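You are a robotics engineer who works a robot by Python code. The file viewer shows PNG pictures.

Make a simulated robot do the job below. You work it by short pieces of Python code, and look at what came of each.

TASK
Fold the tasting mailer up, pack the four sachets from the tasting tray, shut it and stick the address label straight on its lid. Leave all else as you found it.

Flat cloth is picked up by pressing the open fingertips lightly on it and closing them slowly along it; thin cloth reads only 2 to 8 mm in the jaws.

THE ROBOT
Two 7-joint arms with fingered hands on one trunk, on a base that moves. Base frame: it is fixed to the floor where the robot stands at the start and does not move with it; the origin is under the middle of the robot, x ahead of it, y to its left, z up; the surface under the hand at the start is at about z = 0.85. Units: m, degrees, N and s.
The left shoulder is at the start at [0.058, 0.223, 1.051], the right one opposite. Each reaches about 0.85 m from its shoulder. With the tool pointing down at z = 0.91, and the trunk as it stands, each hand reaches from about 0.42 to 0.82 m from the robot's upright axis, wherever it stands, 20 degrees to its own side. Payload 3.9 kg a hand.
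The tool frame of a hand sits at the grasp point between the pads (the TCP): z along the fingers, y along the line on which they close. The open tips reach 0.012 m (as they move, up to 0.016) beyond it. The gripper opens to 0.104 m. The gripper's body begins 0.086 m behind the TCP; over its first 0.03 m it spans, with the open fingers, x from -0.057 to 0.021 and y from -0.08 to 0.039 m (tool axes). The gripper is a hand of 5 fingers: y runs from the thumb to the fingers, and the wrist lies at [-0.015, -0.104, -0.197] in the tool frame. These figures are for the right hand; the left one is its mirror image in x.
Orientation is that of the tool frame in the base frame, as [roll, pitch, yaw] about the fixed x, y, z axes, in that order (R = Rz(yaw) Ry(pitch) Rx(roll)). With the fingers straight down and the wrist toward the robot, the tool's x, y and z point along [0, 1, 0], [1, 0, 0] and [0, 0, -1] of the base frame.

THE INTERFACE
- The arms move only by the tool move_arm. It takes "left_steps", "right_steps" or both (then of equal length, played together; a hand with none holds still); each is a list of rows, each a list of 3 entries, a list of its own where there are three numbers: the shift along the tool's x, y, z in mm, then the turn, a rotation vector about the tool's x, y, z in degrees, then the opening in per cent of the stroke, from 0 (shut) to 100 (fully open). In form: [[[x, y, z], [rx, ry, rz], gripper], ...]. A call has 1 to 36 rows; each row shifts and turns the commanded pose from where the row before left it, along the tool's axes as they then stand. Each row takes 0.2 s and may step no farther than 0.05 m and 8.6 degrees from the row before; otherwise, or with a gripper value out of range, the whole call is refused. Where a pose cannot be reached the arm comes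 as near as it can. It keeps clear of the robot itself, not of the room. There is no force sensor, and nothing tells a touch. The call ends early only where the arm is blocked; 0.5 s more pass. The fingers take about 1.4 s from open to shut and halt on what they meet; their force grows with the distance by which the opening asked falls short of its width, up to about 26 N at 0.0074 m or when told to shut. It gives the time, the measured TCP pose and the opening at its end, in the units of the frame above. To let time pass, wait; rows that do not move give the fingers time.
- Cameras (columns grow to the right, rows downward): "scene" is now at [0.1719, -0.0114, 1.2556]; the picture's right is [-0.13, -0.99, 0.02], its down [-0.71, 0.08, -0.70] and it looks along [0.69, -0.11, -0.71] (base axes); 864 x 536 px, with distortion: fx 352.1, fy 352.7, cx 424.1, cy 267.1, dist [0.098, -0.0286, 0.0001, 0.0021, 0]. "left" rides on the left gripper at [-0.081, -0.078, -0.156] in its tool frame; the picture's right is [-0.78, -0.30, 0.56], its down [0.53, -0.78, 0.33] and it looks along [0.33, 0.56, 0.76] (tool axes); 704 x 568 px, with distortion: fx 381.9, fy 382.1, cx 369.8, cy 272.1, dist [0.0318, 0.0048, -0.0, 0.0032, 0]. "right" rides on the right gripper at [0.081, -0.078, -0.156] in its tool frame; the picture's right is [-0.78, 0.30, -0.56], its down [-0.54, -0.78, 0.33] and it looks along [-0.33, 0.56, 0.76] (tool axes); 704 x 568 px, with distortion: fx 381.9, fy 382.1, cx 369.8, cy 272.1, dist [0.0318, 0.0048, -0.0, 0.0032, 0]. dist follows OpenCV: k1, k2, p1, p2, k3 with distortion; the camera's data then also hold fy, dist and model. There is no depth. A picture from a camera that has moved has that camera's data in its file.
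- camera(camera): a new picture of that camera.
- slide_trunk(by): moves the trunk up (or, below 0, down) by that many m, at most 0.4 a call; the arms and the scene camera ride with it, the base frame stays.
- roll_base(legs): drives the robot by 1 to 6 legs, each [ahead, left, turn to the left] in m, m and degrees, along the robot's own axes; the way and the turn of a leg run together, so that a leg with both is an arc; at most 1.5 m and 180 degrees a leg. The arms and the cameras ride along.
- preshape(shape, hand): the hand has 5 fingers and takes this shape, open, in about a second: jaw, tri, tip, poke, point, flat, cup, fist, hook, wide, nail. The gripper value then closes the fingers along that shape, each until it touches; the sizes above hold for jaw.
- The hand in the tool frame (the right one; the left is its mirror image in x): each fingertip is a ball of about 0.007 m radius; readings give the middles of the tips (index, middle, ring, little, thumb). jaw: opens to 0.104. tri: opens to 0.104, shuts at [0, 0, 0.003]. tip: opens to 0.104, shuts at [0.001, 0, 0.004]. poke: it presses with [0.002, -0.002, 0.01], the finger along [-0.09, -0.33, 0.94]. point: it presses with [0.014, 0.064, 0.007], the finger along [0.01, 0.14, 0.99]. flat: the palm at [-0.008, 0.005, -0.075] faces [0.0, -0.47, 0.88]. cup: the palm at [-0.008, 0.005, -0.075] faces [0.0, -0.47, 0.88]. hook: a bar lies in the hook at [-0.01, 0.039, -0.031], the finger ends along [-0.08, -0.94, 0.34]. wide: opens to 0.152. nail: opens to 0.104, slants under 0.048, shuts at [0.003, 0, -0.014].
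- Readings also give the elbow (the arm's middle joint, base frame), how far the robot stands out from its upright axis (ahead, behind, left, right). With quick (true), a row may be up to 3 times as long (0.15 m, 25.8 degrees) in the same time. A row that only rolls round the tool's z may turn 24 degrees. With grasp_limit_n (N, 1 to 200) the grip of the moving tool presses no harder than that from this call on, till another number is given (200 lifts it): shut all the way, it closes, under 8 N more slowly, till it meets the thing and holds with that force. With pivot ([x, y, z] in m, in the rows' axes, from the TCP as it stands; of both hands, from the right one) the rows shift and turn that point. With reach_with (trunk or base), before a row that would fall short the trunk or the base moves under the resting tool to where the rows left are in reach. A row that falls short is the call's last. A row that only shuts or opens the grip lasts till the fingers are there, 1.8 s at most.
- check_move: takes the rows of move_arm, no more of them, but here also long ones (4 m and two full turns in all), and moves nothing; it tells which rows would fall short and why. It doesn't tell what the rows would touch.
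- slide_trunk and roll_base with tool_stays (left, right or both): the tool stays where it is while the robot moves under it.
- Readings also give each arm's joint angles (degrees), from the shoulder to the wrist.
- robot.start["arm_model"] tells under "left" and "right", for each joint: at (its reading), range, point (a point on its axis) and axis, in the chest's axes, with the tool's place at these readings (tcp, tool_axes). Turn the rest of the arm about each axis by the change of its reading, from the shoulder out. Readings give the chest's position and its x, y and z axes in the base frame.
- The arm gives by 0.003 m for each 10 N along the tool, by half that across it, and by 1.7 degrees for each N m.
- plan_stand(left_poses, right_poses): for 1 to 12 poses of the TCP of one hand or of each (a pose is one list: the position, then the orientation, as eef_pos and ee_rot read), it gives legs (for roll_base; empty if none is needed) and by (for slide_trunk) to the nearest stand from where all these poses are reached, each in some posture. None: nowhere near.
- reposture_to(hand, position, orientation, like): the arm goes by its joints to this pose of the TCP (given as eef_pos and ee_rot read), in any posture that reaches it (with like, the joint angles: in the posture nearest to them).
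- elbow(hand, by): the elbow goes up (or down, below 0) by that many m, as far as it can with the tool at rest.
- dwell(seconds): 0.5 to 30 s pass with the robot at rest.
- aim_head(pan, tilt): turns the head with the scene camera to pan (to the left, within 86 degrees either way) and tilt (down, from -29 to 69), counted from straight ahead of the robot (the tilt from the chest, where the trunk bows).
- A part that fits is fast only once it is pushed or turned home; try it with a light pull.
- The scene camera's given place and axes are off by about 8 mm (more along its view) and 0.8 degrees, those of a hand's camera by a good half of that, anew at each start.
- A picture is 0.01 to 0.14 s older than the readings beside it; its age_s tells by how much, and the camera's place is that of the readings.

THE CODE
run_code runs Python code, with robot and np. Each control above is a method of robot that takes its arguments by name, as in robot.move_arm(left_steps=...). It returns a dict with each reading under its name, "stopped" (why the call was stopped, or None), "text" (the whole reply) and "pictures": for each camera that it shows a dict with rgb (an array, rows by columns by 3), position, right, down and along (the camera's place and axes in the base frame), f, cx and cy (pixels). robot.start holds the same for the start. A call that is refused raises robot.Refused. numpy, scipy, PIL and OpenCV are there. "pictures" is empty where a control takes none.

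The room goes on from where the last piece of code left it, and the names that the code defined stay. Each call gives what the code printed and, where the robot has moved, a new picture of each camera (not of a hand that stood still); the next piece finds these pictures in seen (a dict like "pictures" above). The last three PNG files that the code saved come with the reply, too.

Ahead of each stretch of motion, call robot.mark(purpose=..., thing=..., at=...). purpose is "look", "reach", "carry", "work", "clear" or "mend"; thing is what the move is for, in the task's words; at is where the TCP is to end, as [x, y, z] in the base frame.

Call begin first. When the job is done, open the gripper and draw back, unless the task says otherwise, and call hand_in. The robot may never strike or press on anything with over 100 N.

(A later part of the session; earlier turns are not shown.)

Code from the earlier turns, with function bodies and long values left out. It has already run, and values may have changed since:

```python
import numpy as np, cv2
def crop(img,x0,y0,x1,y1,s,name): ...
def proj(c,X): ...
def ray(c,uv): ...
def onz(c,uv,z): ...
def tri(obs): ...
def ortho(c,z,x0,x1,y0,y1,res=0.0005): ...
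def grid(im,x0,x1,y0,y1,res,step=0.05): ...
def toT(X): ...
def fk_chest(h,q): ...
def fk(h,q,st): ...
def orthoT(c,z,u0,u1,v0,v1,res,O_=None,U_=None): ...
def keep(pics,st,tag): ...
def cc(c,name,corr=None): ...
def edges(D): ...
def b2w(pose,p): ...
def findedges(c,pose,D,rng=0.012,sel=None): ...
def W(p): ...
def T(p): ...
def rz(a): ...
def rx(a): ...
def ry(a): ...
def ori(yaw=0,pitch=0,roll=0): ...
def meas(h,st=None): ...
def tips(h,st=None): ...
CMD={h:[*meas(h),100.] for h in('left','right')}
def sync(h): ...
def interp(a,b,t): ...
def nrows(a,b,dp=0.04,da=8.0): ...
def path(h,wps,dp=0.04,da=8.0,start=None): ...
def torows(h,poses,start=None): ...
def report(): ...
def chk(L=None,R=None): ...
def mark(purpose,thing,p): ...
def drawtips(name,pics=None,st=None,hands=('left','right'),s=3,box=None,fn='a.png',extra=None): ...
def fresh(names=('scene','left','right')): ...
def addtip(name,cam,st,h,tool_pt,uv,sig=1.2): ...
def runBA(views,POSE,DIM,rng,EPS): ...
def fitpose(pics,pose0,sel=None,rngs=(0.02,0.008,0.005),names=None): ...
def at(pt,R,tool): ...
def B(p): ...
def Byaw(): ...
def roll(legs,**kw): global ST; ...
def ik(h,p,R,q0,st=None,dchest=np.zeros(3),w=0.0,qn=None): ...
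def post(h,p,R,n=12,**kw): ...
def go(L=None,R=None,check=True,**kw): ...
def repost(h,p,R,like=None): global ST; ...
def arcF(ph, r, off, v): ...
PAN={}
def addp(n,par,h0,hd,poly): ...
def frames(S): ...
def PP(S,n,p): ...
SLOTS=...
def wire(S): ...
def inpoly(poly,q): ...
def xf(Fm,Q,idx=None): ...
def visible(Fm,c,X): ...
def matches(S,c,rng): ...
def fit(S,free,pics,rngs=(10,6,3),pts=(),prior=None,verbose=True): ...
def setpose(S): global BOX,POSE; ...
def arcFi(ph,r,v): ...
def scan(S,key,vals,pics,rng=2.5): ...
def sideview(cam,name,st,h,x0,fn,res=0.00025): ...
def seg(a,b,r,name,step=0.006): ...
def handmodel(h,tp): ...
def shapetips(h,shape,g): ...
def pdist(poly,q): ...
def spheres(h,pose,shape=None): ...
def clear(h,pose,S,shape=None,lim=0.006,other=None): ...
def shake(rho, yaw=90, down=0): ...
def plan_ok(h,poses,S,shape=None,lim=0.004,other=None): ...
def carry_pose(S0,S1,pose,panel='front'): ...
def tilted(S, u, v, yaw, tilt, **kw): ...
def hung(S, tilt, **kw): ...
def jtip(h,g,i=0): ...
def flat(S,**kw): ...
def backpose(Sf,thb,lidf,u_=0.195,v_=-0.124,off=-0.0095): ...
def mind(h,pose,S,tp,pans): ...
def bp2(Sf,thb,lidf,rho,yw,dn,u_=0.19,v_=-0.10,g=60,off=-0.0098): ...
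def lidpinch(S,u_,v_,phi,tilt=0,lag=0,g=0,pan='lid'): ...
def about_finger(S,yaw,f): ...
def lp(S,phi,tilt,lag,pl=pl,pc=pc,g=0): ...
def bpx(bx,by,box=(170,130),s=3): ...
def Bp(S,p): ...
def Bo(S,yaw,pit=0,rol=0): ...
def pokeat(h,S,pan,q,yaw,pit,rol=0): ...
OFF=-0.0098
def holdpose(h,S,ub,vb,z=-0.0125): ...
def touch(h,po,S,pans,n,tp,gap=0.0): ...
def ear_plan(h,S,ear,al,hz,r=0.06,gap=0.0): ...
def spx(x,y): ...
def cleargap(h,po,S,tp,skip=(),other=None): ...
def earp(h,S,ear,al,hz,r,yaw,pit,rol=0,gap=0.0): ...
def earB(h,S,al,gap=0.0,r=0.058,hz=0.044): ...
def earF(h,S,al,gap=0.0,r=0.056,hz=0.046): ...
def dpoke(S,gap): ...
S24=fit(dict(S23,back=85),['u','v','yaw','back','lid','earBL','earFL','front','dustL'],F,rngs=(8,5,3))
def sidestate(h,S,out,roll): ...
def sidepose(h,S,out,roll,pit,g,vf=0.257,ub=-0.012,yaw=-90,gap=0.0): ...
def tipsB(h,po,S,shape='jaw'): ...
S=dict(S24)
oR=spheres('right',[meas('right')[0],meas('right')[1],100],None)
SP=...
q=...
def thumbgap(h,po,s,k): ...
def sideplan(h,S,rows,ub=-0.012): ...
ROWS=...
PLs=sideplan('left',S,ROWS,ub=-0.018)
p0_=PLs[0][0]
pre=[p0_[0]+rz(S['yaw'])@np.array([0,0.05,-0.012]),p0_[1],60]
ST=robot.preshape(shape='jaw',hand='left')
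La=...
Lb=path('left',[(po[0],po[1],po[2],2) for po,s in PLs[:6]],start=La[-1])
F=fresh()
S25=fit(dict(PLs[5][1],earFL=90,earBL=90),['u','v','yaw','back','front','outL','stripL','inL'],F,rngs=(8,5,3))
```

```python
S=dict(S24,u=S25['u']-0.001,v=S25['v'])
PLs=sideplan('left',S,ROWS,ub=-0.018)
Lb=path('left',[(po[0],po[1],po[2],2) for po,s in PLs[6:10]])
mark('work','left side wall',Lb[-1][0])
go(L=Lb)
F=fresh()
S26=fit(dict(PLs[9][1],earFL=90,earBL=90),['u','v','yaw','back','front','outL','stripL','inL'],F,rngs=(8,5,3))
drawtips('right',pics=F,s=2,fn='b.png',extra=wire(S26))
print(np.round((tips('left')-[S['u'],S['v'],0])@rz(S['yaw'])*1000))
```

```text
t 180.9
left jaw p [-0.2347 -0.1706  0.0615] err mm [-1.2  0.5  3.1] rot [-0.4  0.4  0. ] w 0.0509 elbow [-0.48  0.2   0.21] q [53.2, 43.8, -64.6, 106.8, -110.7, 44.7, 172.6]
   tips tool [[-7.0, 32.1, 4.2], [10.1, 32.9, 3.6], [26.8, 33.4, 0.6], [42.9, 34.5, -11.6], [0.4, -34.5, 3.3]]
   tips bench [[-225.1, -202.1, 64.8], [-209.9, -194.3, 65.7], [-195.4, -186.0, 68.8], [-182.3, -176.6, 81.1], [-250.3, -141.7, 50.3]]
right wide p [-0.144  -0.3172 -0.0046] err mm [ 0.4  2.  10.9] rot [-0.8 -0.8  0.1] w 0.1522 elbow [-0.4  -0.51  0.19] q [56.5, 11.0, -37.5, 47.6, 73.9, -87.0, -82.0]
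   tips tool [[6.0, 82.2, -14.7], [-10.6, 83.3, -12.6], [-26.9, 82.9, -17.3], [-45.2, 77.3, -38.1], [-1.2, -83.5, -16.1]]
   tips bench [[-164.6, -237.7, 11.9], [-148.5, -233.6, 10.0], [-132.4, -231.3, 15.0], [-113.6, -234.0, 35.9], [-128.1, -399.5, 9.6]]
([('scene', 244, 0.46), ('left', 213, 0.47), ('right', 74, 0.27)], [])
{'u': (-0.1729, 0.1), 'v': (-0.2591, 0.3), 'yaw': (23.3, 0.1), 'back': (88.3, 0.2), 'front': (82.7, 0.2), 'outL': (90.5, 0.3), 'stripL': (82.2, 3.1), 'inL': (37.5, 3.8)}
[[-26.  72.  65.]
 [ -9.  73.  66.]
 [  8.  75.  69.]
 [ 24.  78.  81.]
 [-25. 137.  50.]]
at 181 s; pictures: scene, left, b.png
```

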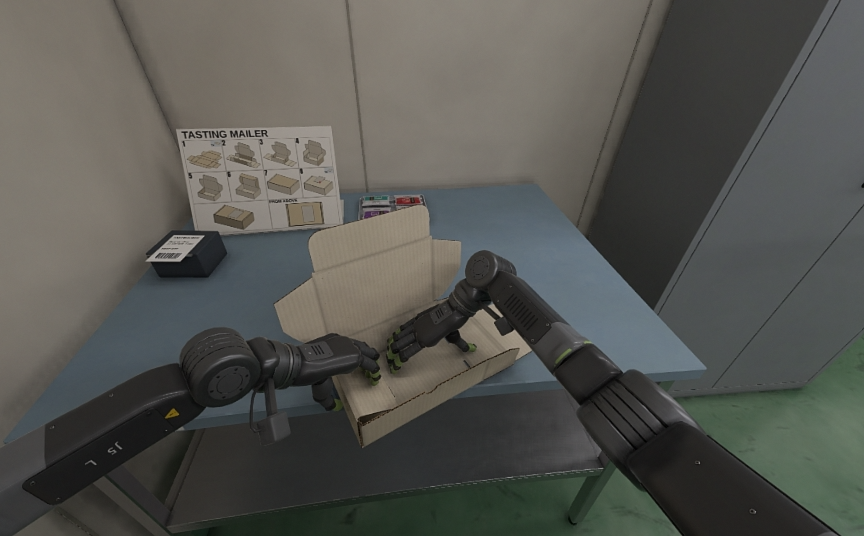

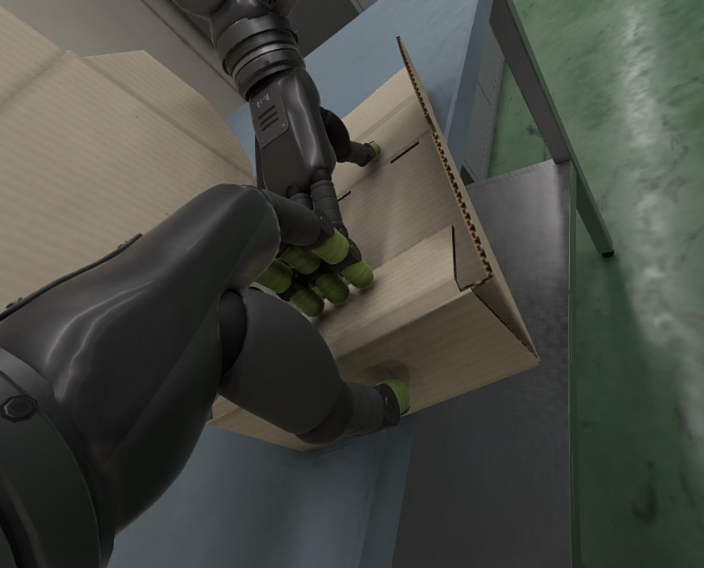

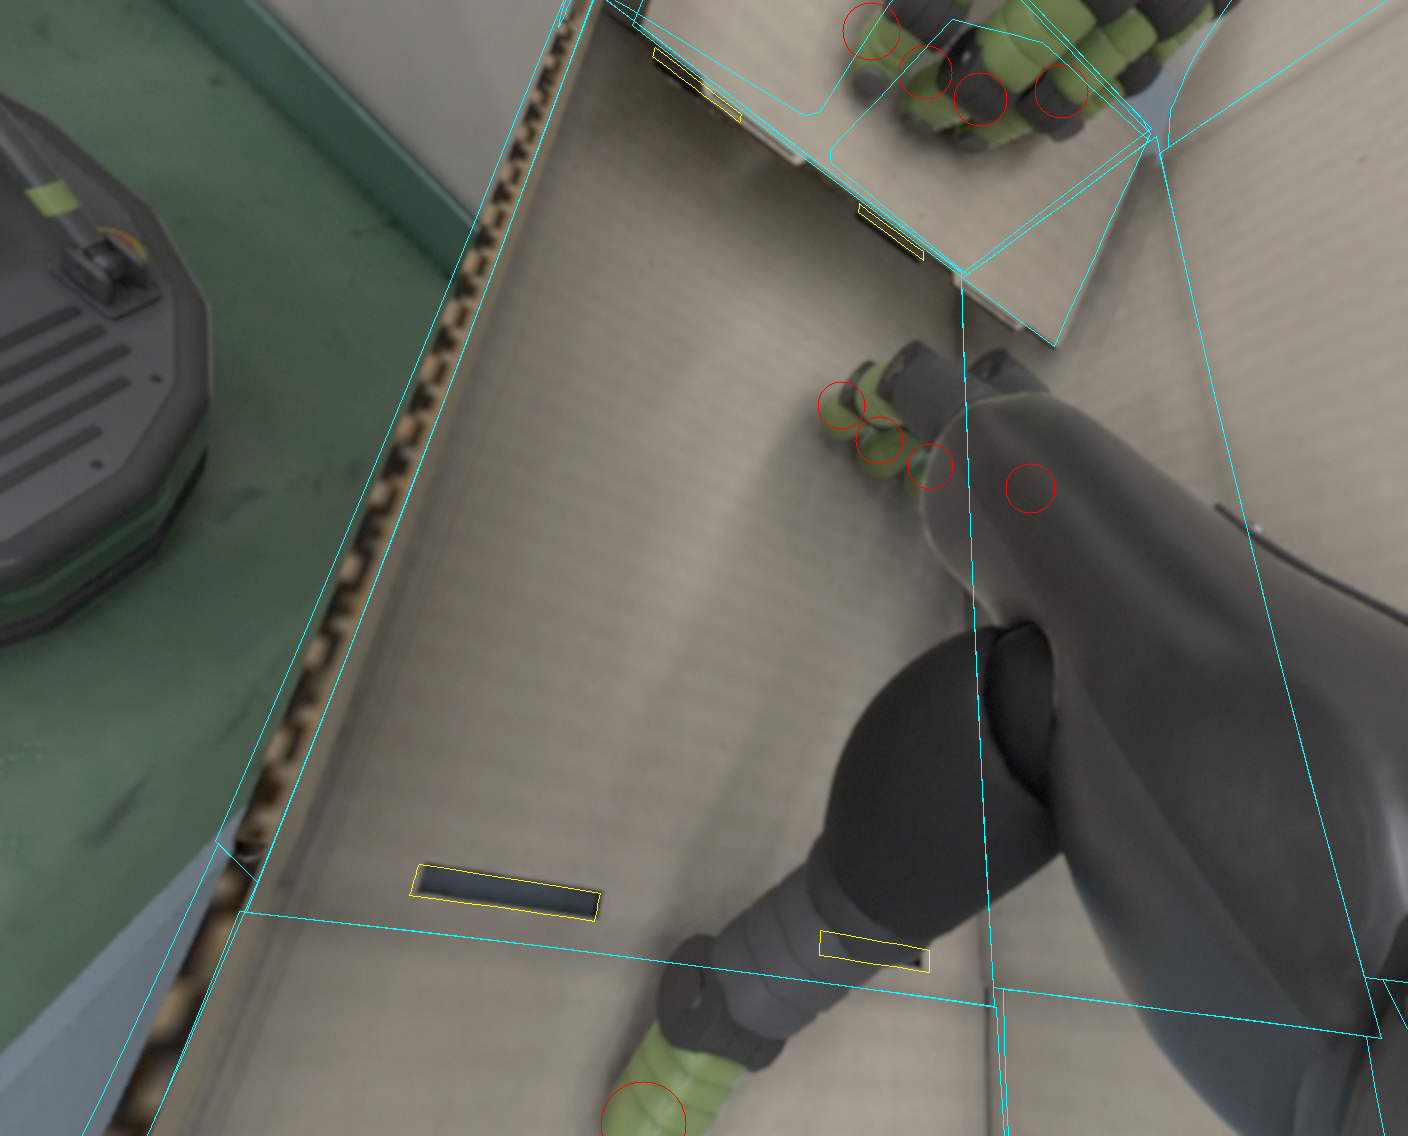

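```python
ROWS2=[(90,148,10,None,0.254,-84),(90,168,7,None,0.254,-85),(90,180,5,None,0.254,-86)]
P2=sideplan('left',S,ROWS2,ub=-0.016)
for po,s in P2: print(po[2],tipsB('left',po,S)[[1,4]],clear('left',po,dict(s,earFL=90,earBL=90),'jaw',0.002,oR))
wps=[(po[0],po[1],po[2],2) for po,s in P2]
Lb=path('left',wps)+[[P2[-1][0][0],P2[-1][0][1],0]]*3
mark('work','left side wall',Lb[-1][0])
go(L=Lb)
F=fresh()
S27=fit(dict(P2[-1][1],earFL=90,earBL=90,front=84),['u','v','yaw','back','front','outL','stripL','inL'],F,rngs=(6,4,3))
crop(F['right']['rgb'],270,0,650,220,4,'a.png')
drawtips('right',pics=F,s=4,box=(270,0,650,220),fn='b.png',extra=wire(S27))
print(np.round((tips('left')-[S['u'],S['v'],0])@rz(S['yaw'])*1000))
```

```text
37 [[ -5.  83.  44.]
 [-21. 135.  36.]] {'thumb3|outL': 0, 'middle3|inL': 0, 'thumb2|outL': 1, 'ring3|inL': 1, 'index3|inL': 2}
23 [[ -5.  97.  34.]
 [-19. 135.  30.]] {'thumb3|outL': 0, 'ring3|inL': 0, 'middle3|inL': 0, 'little3|inL': 1, 'thumb2|outL': 2, 'index3|inL': 2}
15 [[ -5. 105.  30.]
 [-18. 135.  28.]] {'thumb3|outL': 0, 'little3|inL': 0, 'ring3|inL': 1, 'middle3|inL': 1}
t 183.6
left jaw p [-0.2368 -0.1568  0.0344] err mm [-0.9 -2.1  1.9] rot [-0.   0.1  0. ] w 0.0272 elbow [-0.47  0.19  0.22] q [55.3, 41.9, -67.1, 102.7, -108.8, 51.4, 169.4]
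   tips tool [[-6.1, 21.4, 3.6], [10.2, 23.6, 3.7], [27.0, 24.1, 0.0], [41.4, 21.1, -12.3], [-0.5, -11.9, 1.1]]
   tips bench [[-232.4, -178.9, 32.7], [-216.9, -173.4, 32.8], [-201.8, -165.9, 36.5], [-190.9, -155.7, 48.6], [-242.6, -146.6, 32.3]]
right wide p [-0.1436 -0.3172 -0.0045] err mm [ 0.8  1.9 11. ] rot [-0.9 -0.7 -0.1] w 0.1518 elbow [-0.4  -0.51  0.19] q [56.6, 11.0, -37.5, 47.5, 73.9, -87.1, -82.0]
   tips tool [[6.0, 82.2, -14.7], [-10.6, 83.3, -12.6], [-26.9, 82.9, -17.3], [-45.2, 77.3, -38.1], [0.1, -84.4, -16.2]]
   tips bench [[-164.5, -237.9, 12.1], [-148.4, -233.8, 10.3], [-132.3, -231.3, 15.1], [-113.5, -234.1, 36.0], [-128.6, -400.7, 9.6]]
([('scene', 214, 0.43), ('left', 101, 0.68), ('right', 72, 0.55)], [])
{'u': (-0.1727, 0.2), 'v': (-0.2591, 0.3), 'yaw': (23.3, 0.1), 'back': (88.4, 0.1), 'front': (82.8, 0.2), 'outL': (88.5, 0.4), 'stripL': (85.9, 3.6), 'inL': (94.4, 3.2)}
[[-23.  96.  33.]
 [ -7.  95.  33.]
 [ 10.  96.  37.]
 [ 24. 101.  49.]
 [-20. 130.  32.]]
at 184 s; pictures: scene, left, a.png, b.png
```

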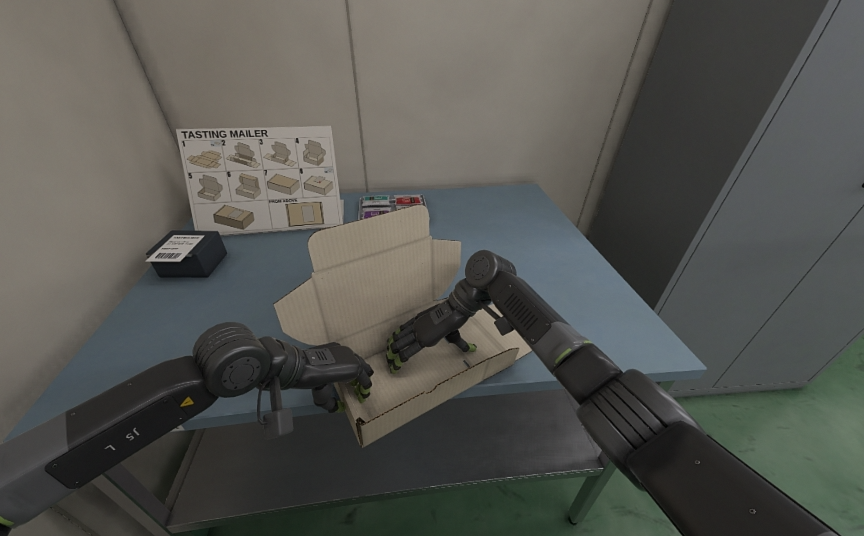

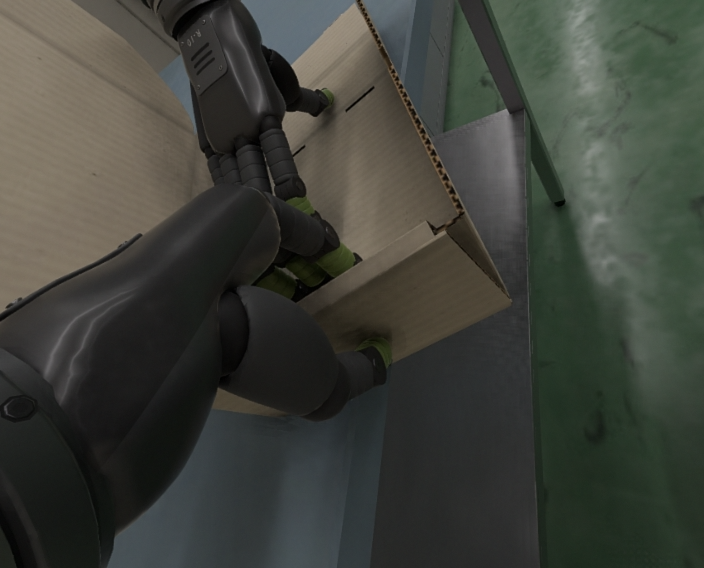

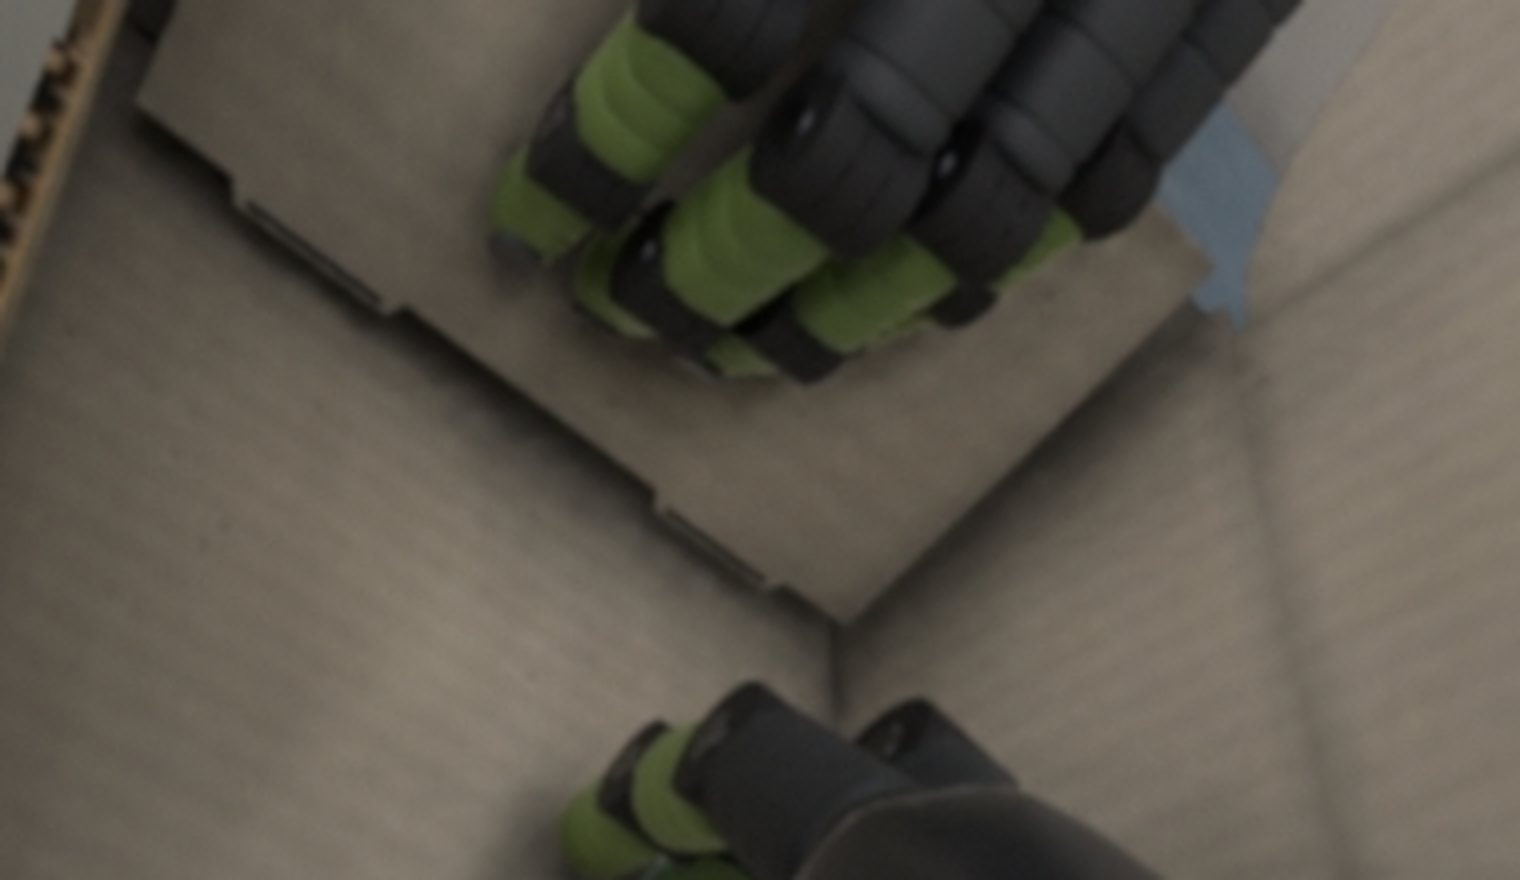

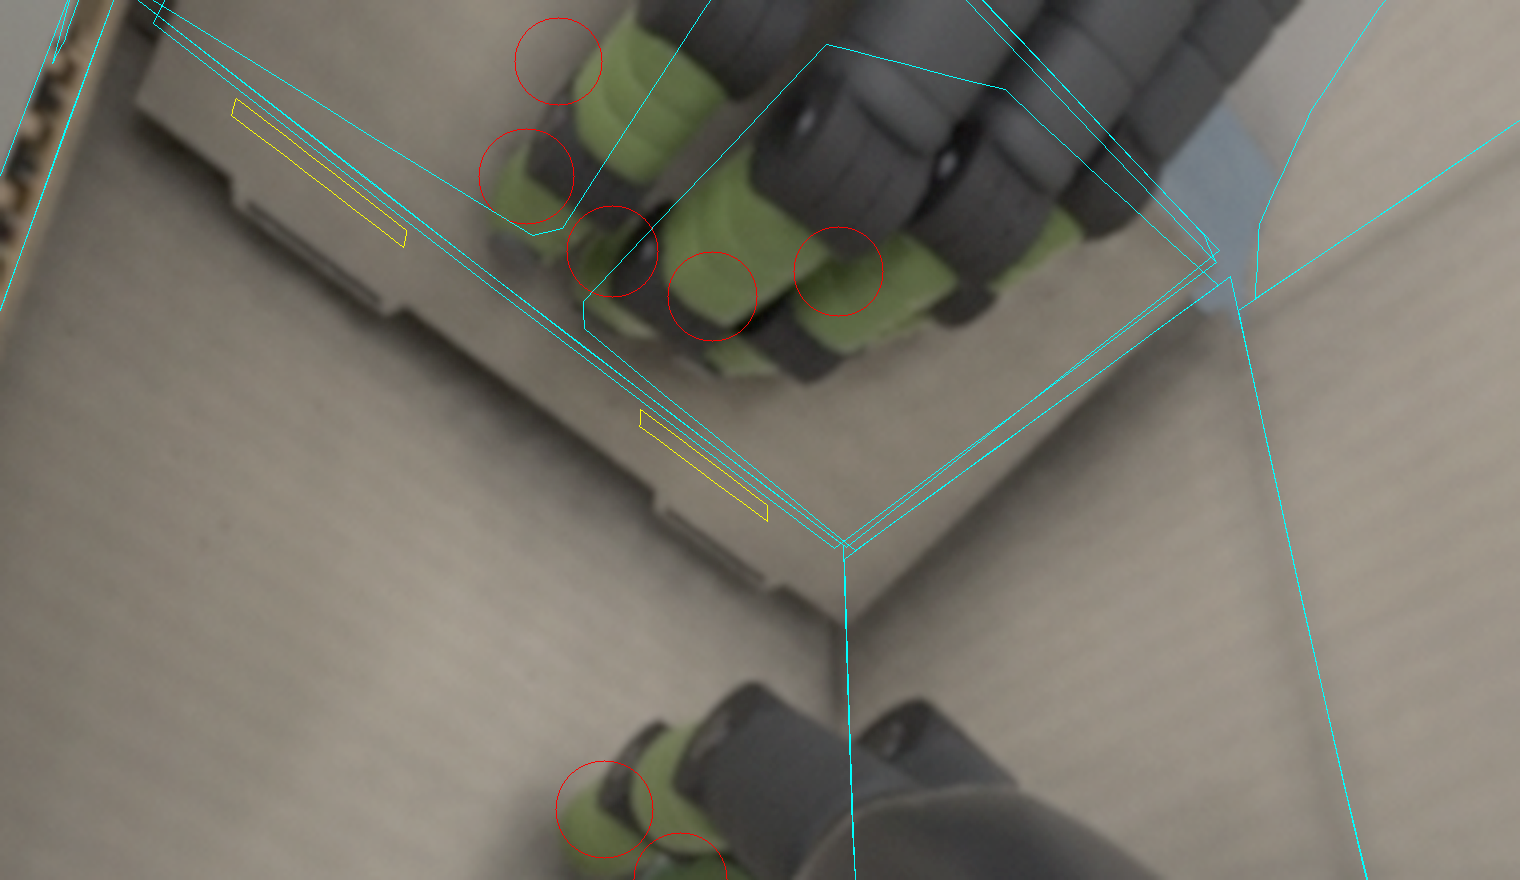

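```python
ST=robot.dwell(seconds=0.8); report()
F=fresh()
pts=[('right','inL',(0.0737,0.279,-0.0028),np.array([270+847/4,625/4])),('right','inL',(-0.0737,0.279,-0.0028),np.array([270+138/4,103/4]))]
crop(F['right']['rgb'],270,0,650,220,4,'a.png')
crop(F['left']['rgb'],280,150,560,430,4,'c.png')
```

```text
left jaw p [-0.2363 -0.1559  0.0352] err mm [-0.4 -1.2  2.7] rot [-0.1  0.1  0.1] w 0.0231 elbow [-0.47  0.19  0.22] q [55.3, 41.9, -67.1, 102.7, -108.6, 51.5, 169.1]
   tips tool [[-4.5, 19.6, 4.0], [11.2, 20.9, 4.1], [28.2, 22.1, -0.4], [42.9, 20.3, -12.1], [-0.7, -10.9, 1.6]]
   tips bench [[-231.3, -175.6, 33.0], [-216.7, -169.7, 33.0], [-201.2, -162.7, 37.6], [-189.4, -153.5, 49.1], [-241.8, -146.7, 32.6]]
right wide p [-0.1437 -0.3173 -0.0049] err mm [ 0.7  1.9 10.6] rot [-0.8 -0.7 -0.2] w 0.1521 elbow [-0.4  -0.51  0.19] q [56.6, 10.9, -37.6, 47.5, 73.8, -87.1, -82.0]
   tips tool [[6.0, 82.2, -14.7], [-10.8, 83.4, -13.9], [-26.9, 82.9, -17.3], [-45.2, 77.3, -38.1], [0.1, -84.4, -16.2]]
   tips bench [[-164.8, -237.9, 11.6], [-148.5, -233.7, 11.0], [-132.6, -231.3, 14.6], [-113.7, -234.0, 35.5], [-128.5, -400.6, 9.4]]
at 185 s; pictures: scene, left, a.png, c.png
```

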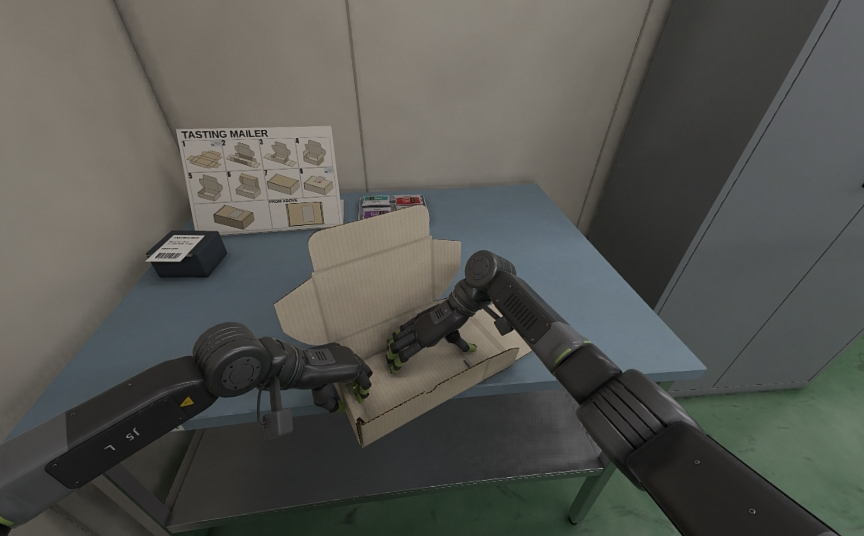

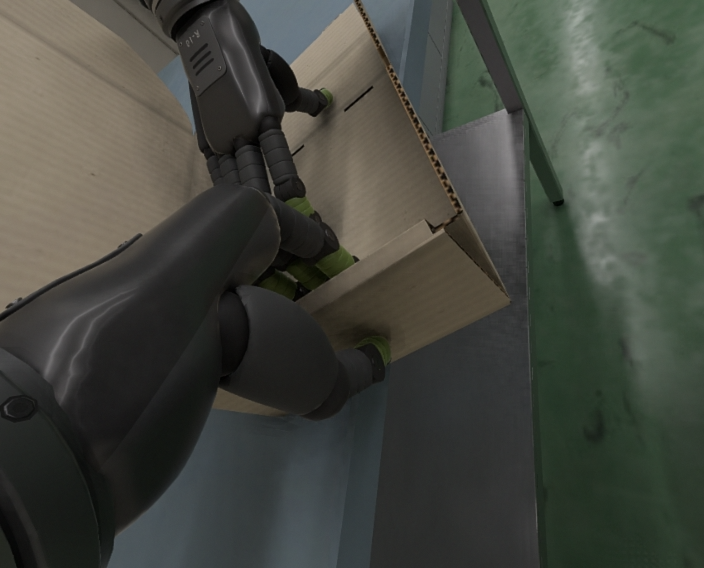

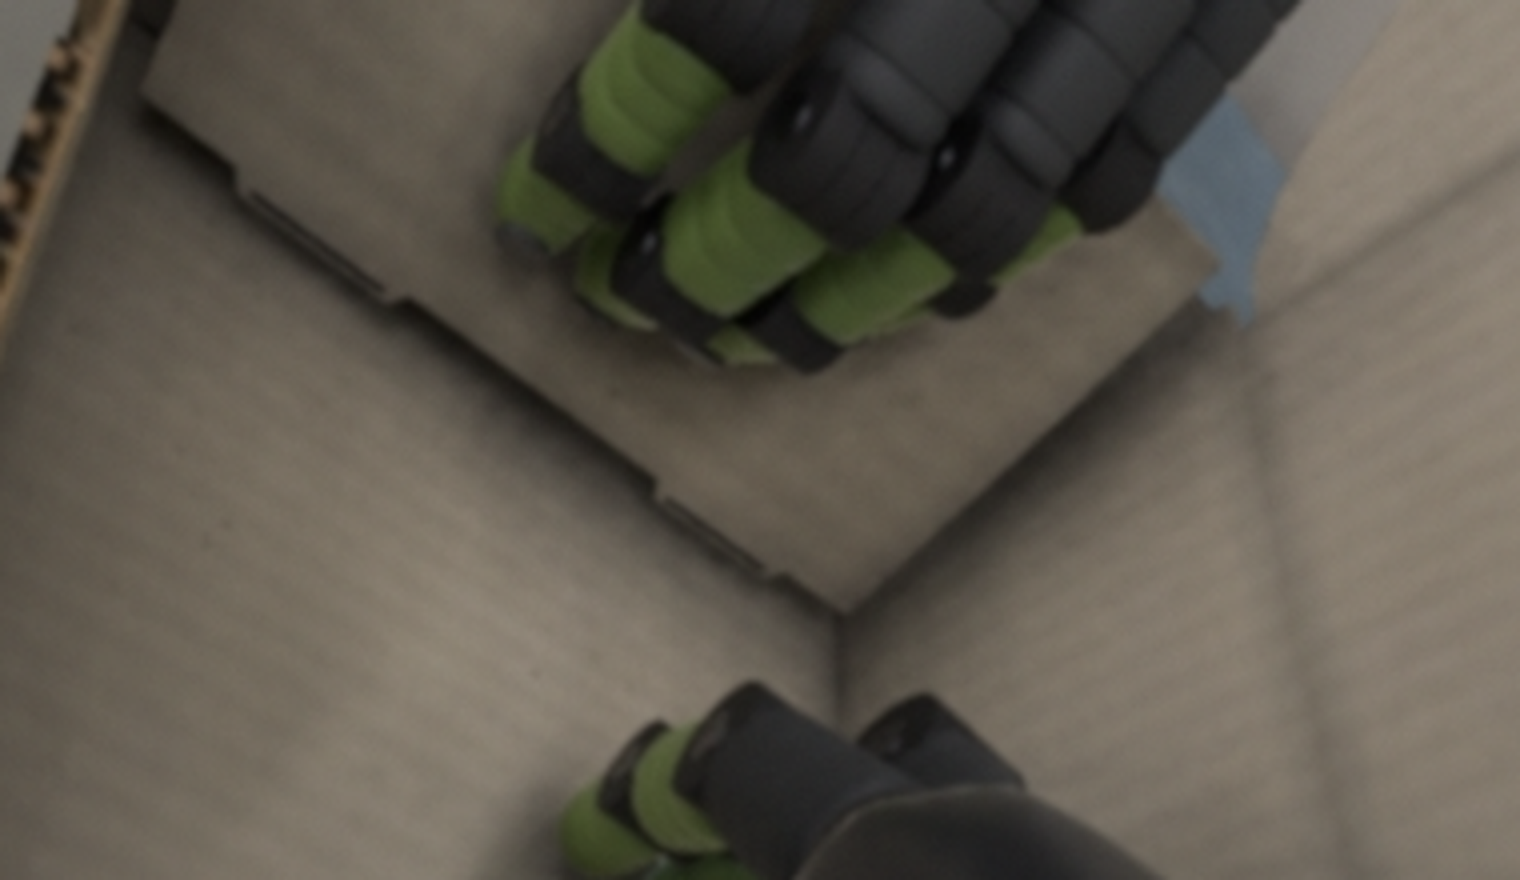

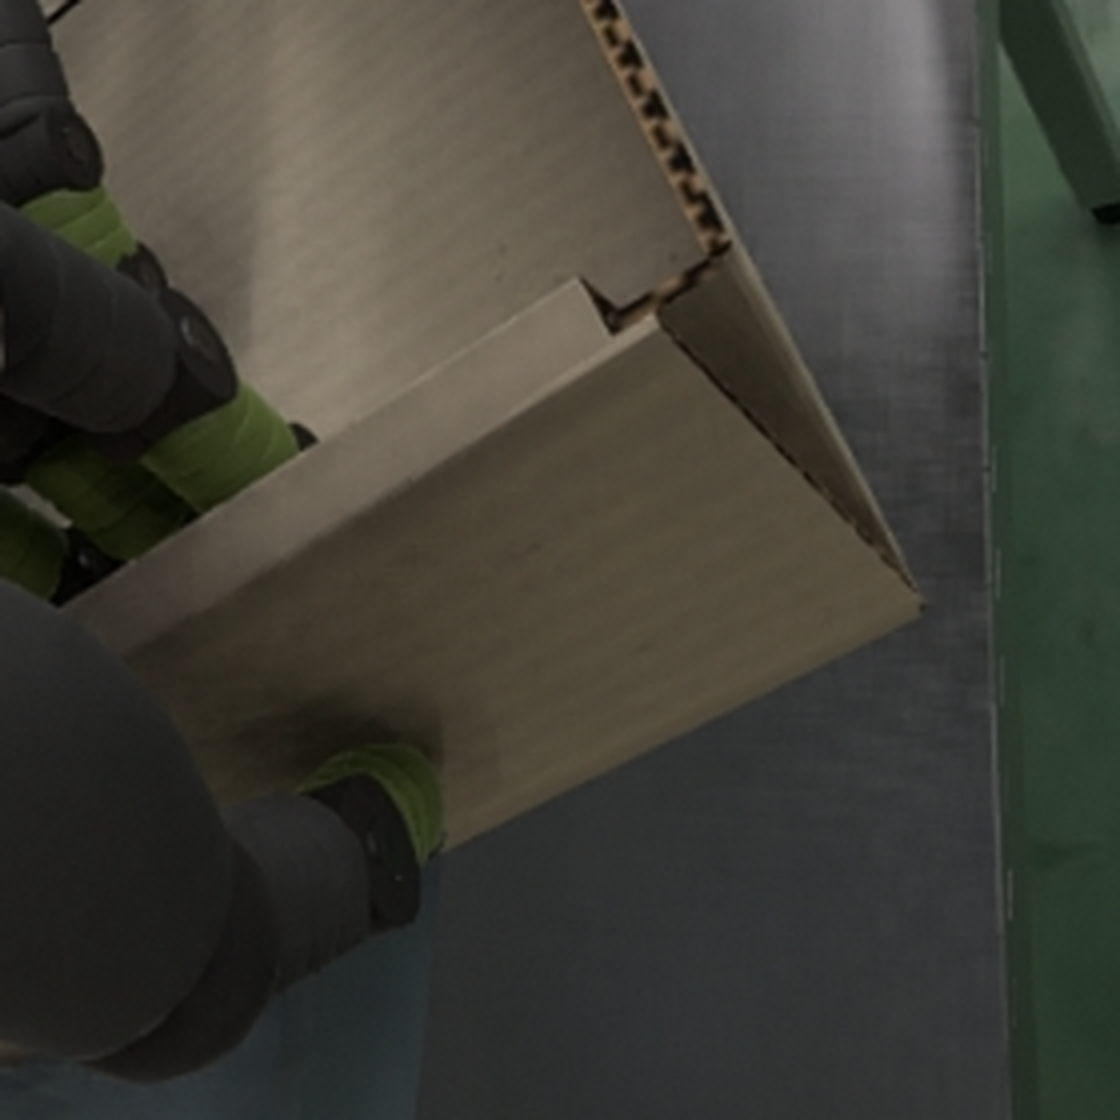

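```python
p_=CMD['left'][0]+rz(S['yaw'])@np.array([0,0.003,0])
go(L=path('left',[(p_,None,0,3)])+[[p_,CMD['left'][1],0]]*6)
F=fresh()
crop(F['right']['rgb'],270,0,650,220,4,'a.png')
print(np.round((tips('left')-[S['u'],S['v'],0])@rz(S['yaw'])*1000))
```

```text
t 186.5
left jaw p [-0.2372 -0.1547  0.0339] err mm [-0.1 -2.7  1.4] rot [-0.   0.2  0.3] w 0.0206 elbow [-0.47  0.2   0.22] q [55.2, 42.2, -67.0, 102.8, -108.3, 51.4, 168.6]
   tips tool [[-6.2, 19.0, 4.2], [11.2, 20.9, 4.1], [26.9, 22.2, 0.1], [42.2, 20.3, -11.3], [-0.2, -10.7, 1.4]]
   tips bench [[-234.0, -174.7, 31.4], [-217.6, -168.6, 31.7], [-203.2, -162.3, 35.8], [-190.9, -152.9, 47.1], [-242.1, -145.4, 31.6]]
right wide p [-0.1435 -0.3175 -0.0045] err mm [ 0.9  1.6 11. ] rot [-0.8 -0.7 -0.2] w 0.1517 elbow [-0.4  -0.51  0.19] q [56.6, 11.0, -37.5, 47.6, 73.9, -87.1, -81.9]
   tips tool [[6.0, 82.2, -14.7], [-10.2, 82.8, -13.0], [-26.9, 82.9, -17.3], [-45.2, 77.3, -38.1], [0.1, -84.4, -16.2]]
   tips bench [[-164.6, -238.2, 12.0], [-148.7, -234.6, 10.5], [-132.4, -231.6, 15.0], [-113.5, -234.2, 35.9], [-128.3, -400.9, 9.8]]
[[-23. 100.  31.]
 [ -6. 100.  32.]
 [ 10. 100.  36.]
 [ 25. 104.  47.]
 [-19. 131.  32.]]
at 187 s; pictures: scene, a.png
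```

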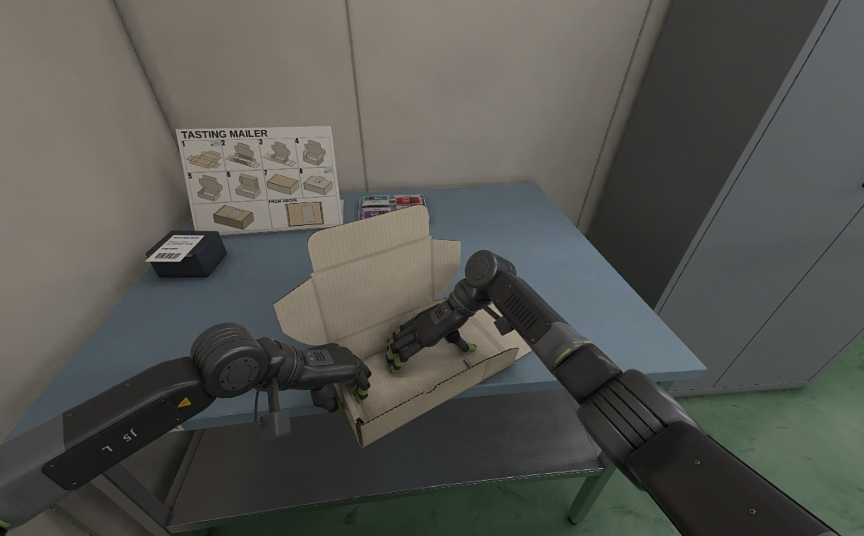

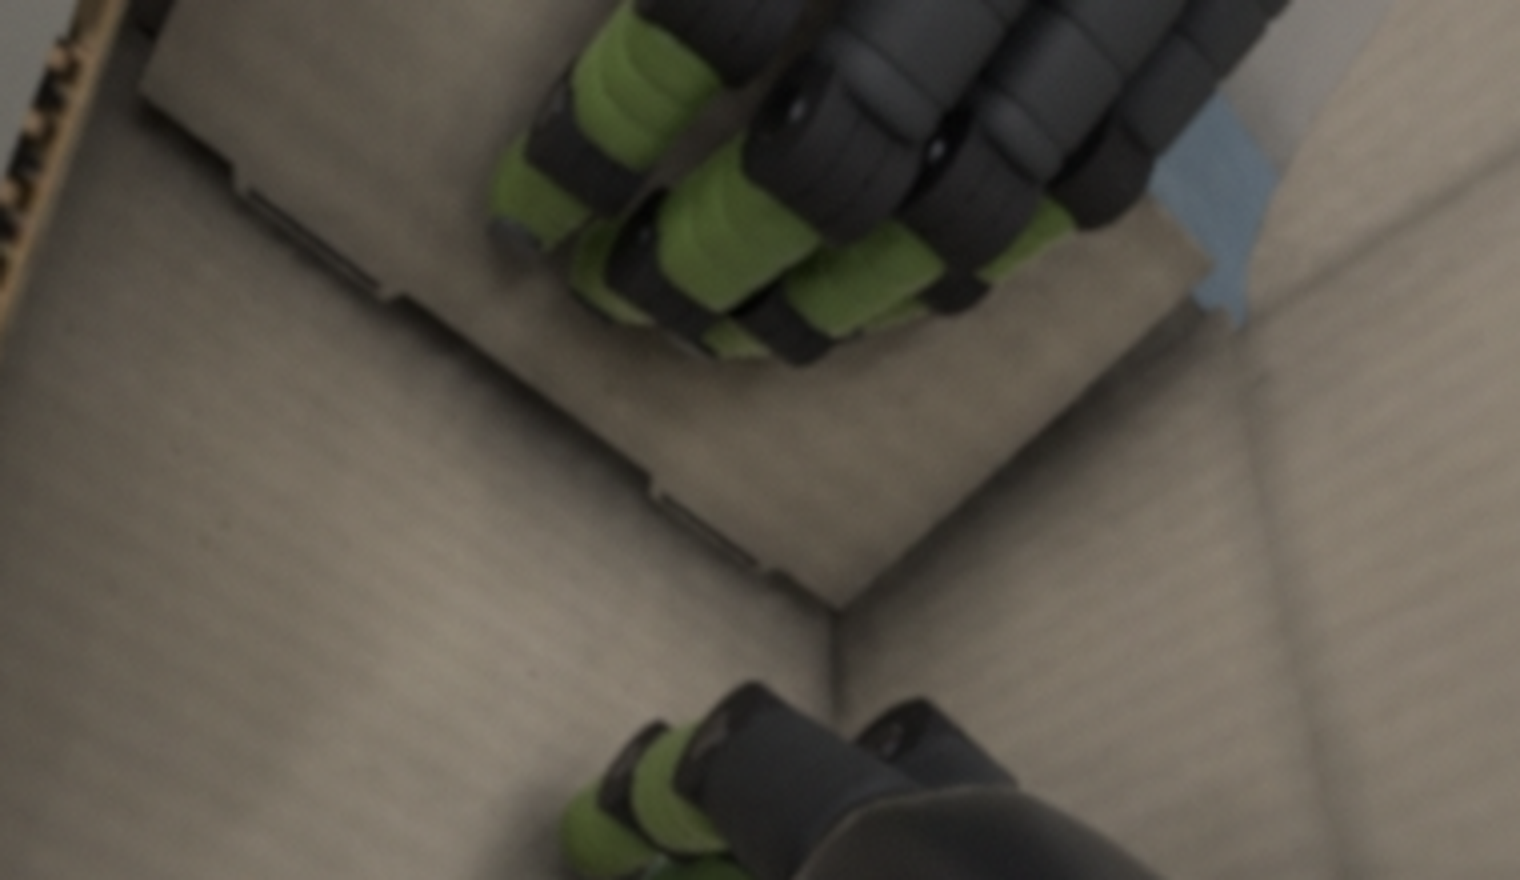

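```python
c=cc(F['right'],'right')
def toB(X,S): return (T(X)-[S['u'],S['v'],0])@rz(S['yaw'])
for nm,(bx,by),z in [('rear corner',(840,610),0.006),('front corner',(140,92),0.006),('tab tip rear',(760,578),0.003),('tab tip front',(385,303),0.003),('tab1 a',(240,195),0.003)]:
    for zz in (z,z+0.004):
        X=onz(c,np.array([270+bx/4-0.5,by/4-0.5]),0.85+zz); print(nm,zz,np.round(toB(np.array(X).reshape(3),S27)*1000,1))
print([np.round(s_[:,:2],4).tolist() for s_ in SLOTS])
# the slots as seen in this camera earlier (S25 picture): 
for nm,uv in [('slot rear a',(432,104)),('slot rear b',(461,127))]:
    print(nm,np.round(toB(np.array(onz(c,np.array(uv,float),0.8528)).reshape(3),S27)*1000,1))
```

```text
rear corner 0.006 [ 75.2 102.5   6. ]
rear corner 0.01 [70.4 96.  10. ]
front corner 0.006 [-72.  102.6   6. ]
front corner 0.01 [-72.6  96.1  10. ]
tab tip rear 0.003 [ 57.2 100.7   3. ]
tab tip rear 0.007 [53.  94.3  7. ]
tab tip front 0.003 [-26.9 101.5   3. ]
tab tip front 0.007 [-28.7  95.1   7. ]
tab1 a 0.003 [-53.5 101.7   3. ]
tab1 a 0.007 [-54.6  95.4   7. ]
Traceback (most recent call last):
  File "code118", line 7, in <module>
    print([np.round(s_[:,:2],4).tolist() for s_ in SLOTS])
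                    ~~^^^^^^
TypeError: list indices must be integers or slices, not tuple
at 187 s; pictures: none, as the robot has not moved
```

```python
S=dict(S27,outL=90,stripL=88,inL=83)
R_=CMD['left'][1]
pc_=CMD['left'][0]+rz(S['yaw'])@np.array([0,-0.003,0])
pl_=pc_+np.array([0,0,-0.016])+rz(S['yaw'])@np.array([0,-0.001,0])
print(tipsB('left',[pl_,R_,30],S),clear('left',[pl_,R_,30],S,'jaw',0.008),clear('left',[pl_,R_,12],S,'jaw',0.008))
mark('work','left side wall',pl_)
go(L=[[pc_,R_,33]]+path('left',[(pl_,R_,33,2)],start=[pc_,R_,33])+[[pl_,R_,0]]*7)
F=fresh()
crop(F['right']['rgb'],270,0,650,220,4,'a.png')
print(np.round((tips('left')-[S['u'],S['v'],0])@rz(S['yaw'])*1000))
```

```text
[[-21.  97.  15.]
 [ -4.  98.  14.]
 [ 12.  98.  19.]
 [ 27. 100.  33.]
 [-18. 143.  12.]] {'little3|inL': -1, 'ring3|inL': -1, 'middle3|inL': -1, 'index3|inL': 0, 'index3|base': 5, 'middle3|base': 5, 'palm|stripL': 6} {'little3|inL': -8, 'index3|inL': -7, 'ring3|inL': -6, 'middle3|inL': -6, 'thumb3|outL': -1, 'little2|inL': -1, 'middle2|inL': 1}
t 190.8
left jaw p [-0.2371 -0.1505  0.0131] err mm [-1.6  5.1 -3.4] rot [ 0.7 -0.   0. ] w 0.0191 elbow [-0.47  0.2   0.21] q [53.6, 41.7, -67.9, 101.1, -109.5, 50.1, 167.8]
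   tips tool [[-4.7, 19.2, 3.3], [10.5, 20.2, 3.4], [27.3, 22.2, -1.5], [42.8, 23.6, -12.1], [-1.1, -2.6, 1.5]]
   tips bench [[-232.4, -169.9, 11.2], [-218.4, -163.9, 11.2], [-202.7, -157.7, 16.3], [-188.7, -151.1, 26.9], [-239.2, -148.8, 11.4]]
right wide p [-0.1431 -0.3172 -0.0057] err mm [1.3 2.  9.8] rot [-0.9 -0.8  0. ] w 0.1517 elbow [-0.4  -0.51  0.19] q [56.6, 11.1, -37.3, 47.3, 74.1, -87.1, -82.3]
   tips tool [[6.0, 82.2, -14.7], [-10.2, 82.8, -13.0], [-26.9, 82.9, -17.3], [-45.2, 77.3, -38.1], [0.1, -84.4, -16.2]]
   tips bench [[-163.9, -237.8, 10.9], [-148.1, -234.2, 9.5], [-131.7, -231.3, 14.0], [-112.9, -234.0, 34.9], [-128.2, -400.6, 8.4]]
[[-20. 106.  11.]
 [ -4. 106.  11.]
 [ 13. 105.  16.]
 [ 28. 105.  27.]
 [-17. 128.  11.]]
at 191 s; pictures: scene, left, a.png
```

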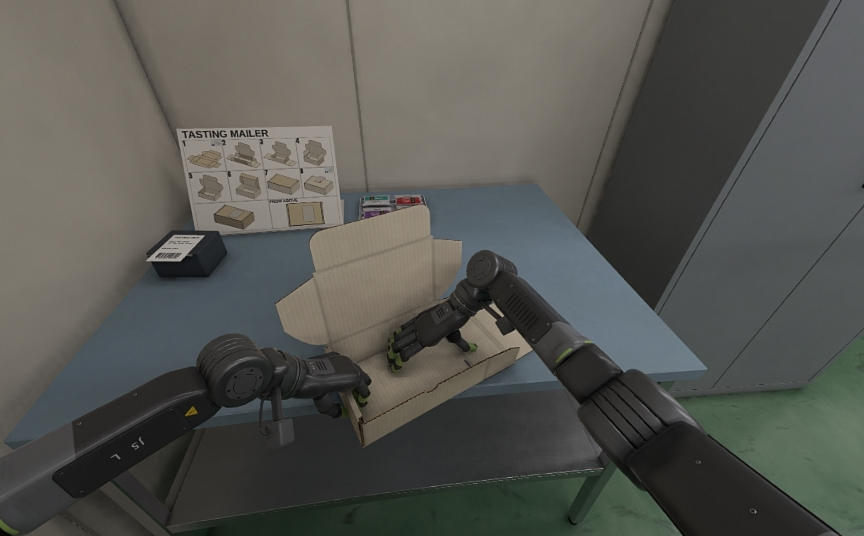

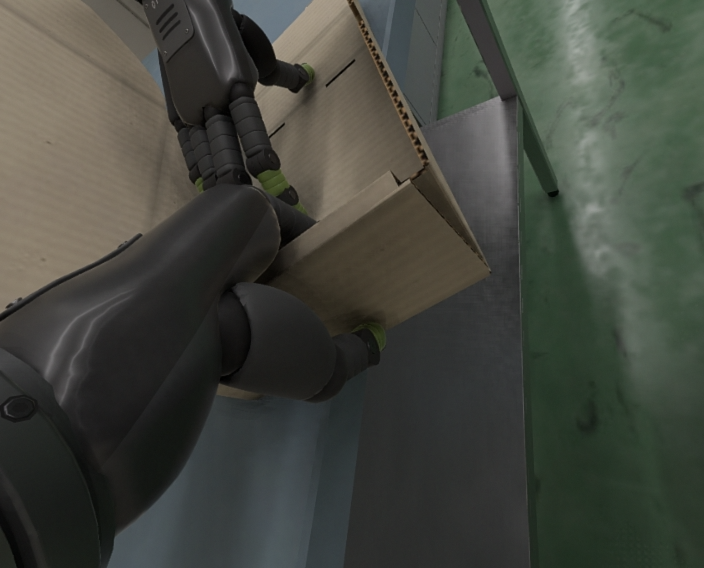

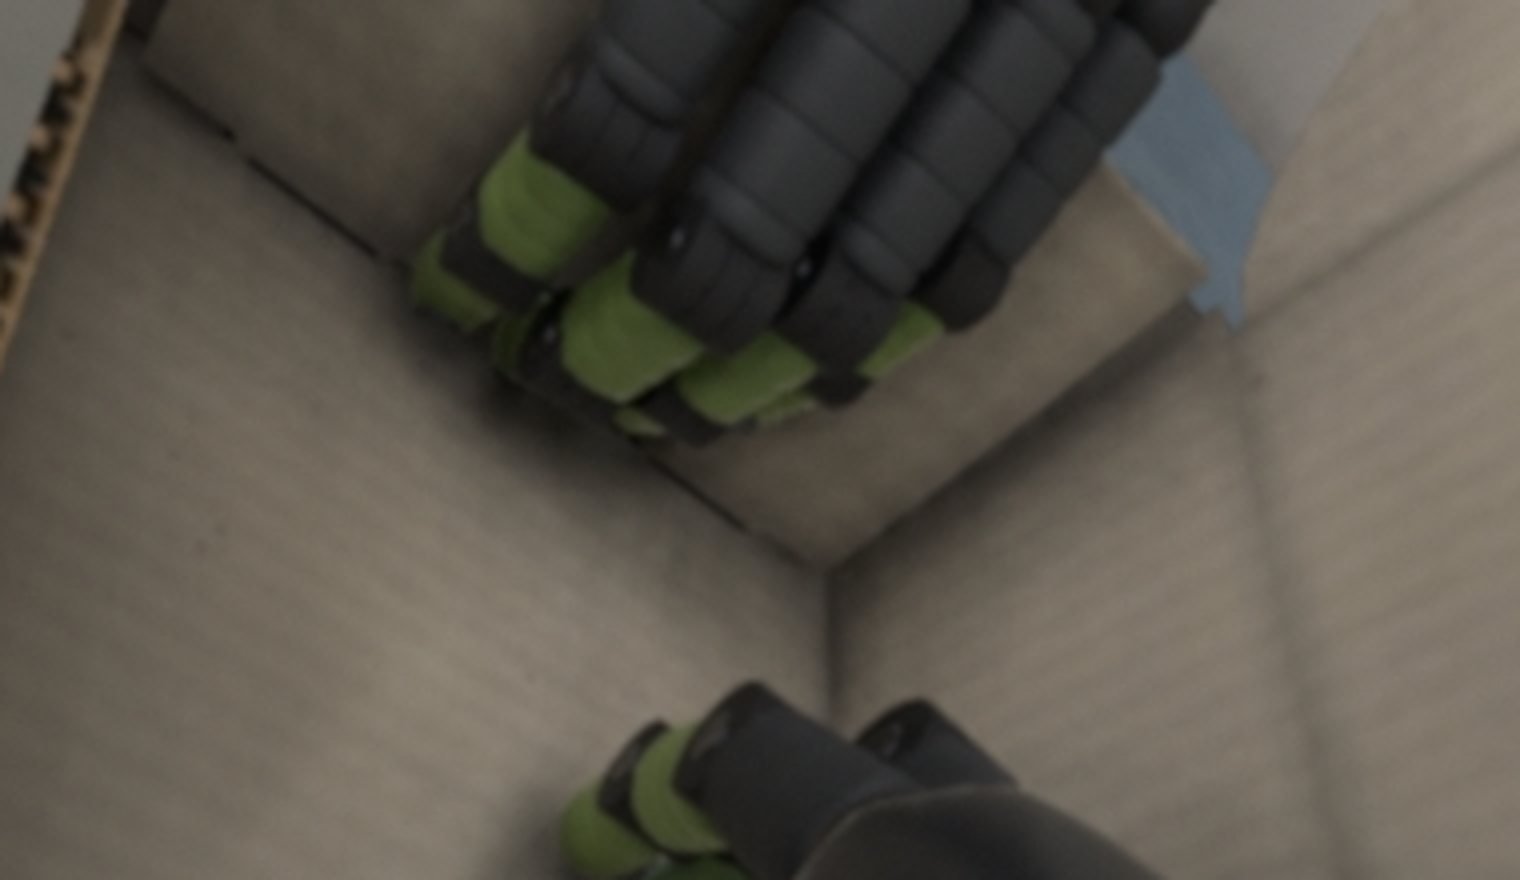

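```python
c=cc(F['right'],'right')
print(np.round(toB(np.array(onz(c,np.array([270+825/4-.5,572/4-.5]),0.8535)).reshape(3),S27)*1000,1))
S28=fit(dict(S27,outL=90,stripL=90,inL=90),['u','v','yaw','back','front','outL'],F,rngs=(4,3))
SN=dict(S28,u=-0.160,v=-0.205,yaw=-18)
WL=np.array(ST['right_fingertips'])*[-1,1,1]
def holdL(S,ub,vb,yaw,z=-0.0145): return [Bp(S,[ub,vb,z]),Bo(S,yaw,0.5),100]
for ub,vb,yw in ((-0.010,0.029,-60),(-0.012,0.028,-62),(-0.008,0.025,-66)):
    HL=holdL(SN,ub,vb,yw); po=[HL[0]+[0,0,0.011],HL[1],100]
    print(np.round(((po[0]+WL@po[1].T)-[SN['u'],SN['v'],0])@rz(SN['yaw'])*1000).tolist(),{k:v for k,v in clear('left',po,SN,WL,0.012).items() if 'base' not in k and 'bench' not in k})
    print('   roll gap',min(mind('left',po,sidestate('right',SN,90,rl)[0],WL,['inR'])[0] for rl in range(60,181,10)),'ears',mind('left',po,dict(SN,earBR=127,earFR=127),WL,['earBR','earFR']), np.round((po[0]+WL@po[1].T)[:,0],3))
```

```text
[ 75.6 111.2   3.5]
([('scene', 230, 0.43), ('left', 105, 0.28), ('right', 53, 0.95)], [])
{'u': (-0.1727, 0.2), 'v': (-0.2603, 0.3), 'yaw': (23.5, 0.1), 'back': (88.2, 0.2), 'front': (83.9, 0.2), 'outL': (89.8, 0.3)}
[[26.0, -45.0, 12.0], [40.0, -38.0, 10.0], [55.0, -29.0, 15.0], [68.0, -15.0, 35.0], [-52.0, 102.0, 12.0]] {'thumb3|inL': 4}
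   roll gap 0.009119859944370238 ears (np.float64(0.023698035354208488), 'index3|earBR') [-0.149 -0.133 -0.117 -0.1   -0.178]
[[21.0, -47.0, 12.0], [36.0, -40.0, 10.0], [51.0, -32.0, 15.0], [64.0, -19.0, 35.0], [-52.0, 103.0, 12.0]] {'thumb3|inL': 3}
   roll gap 0.00732473154189185 ears (np.float64(0.020872155696594844), 'index3|earBR') [-0.154 -0.138 -0.122 -0.105 -0.178]
[[20.0, -52.0, 12.0], [35.0, -46.0, 10.0], [50.0, -40.0, 15.0], [65.0, -27.0, 35.0], [-42.0, 102.0, 12.0]] {'thumb3|inL': 4}
   roll gap 0.0033260126079350874 ears (np.float64(0.015677797666504498), 'index3|earBR') [-0.157 -0.141 -0.124 -0.107 -0.169]
at 191 s; pictures: none, as the robot has not moved
```

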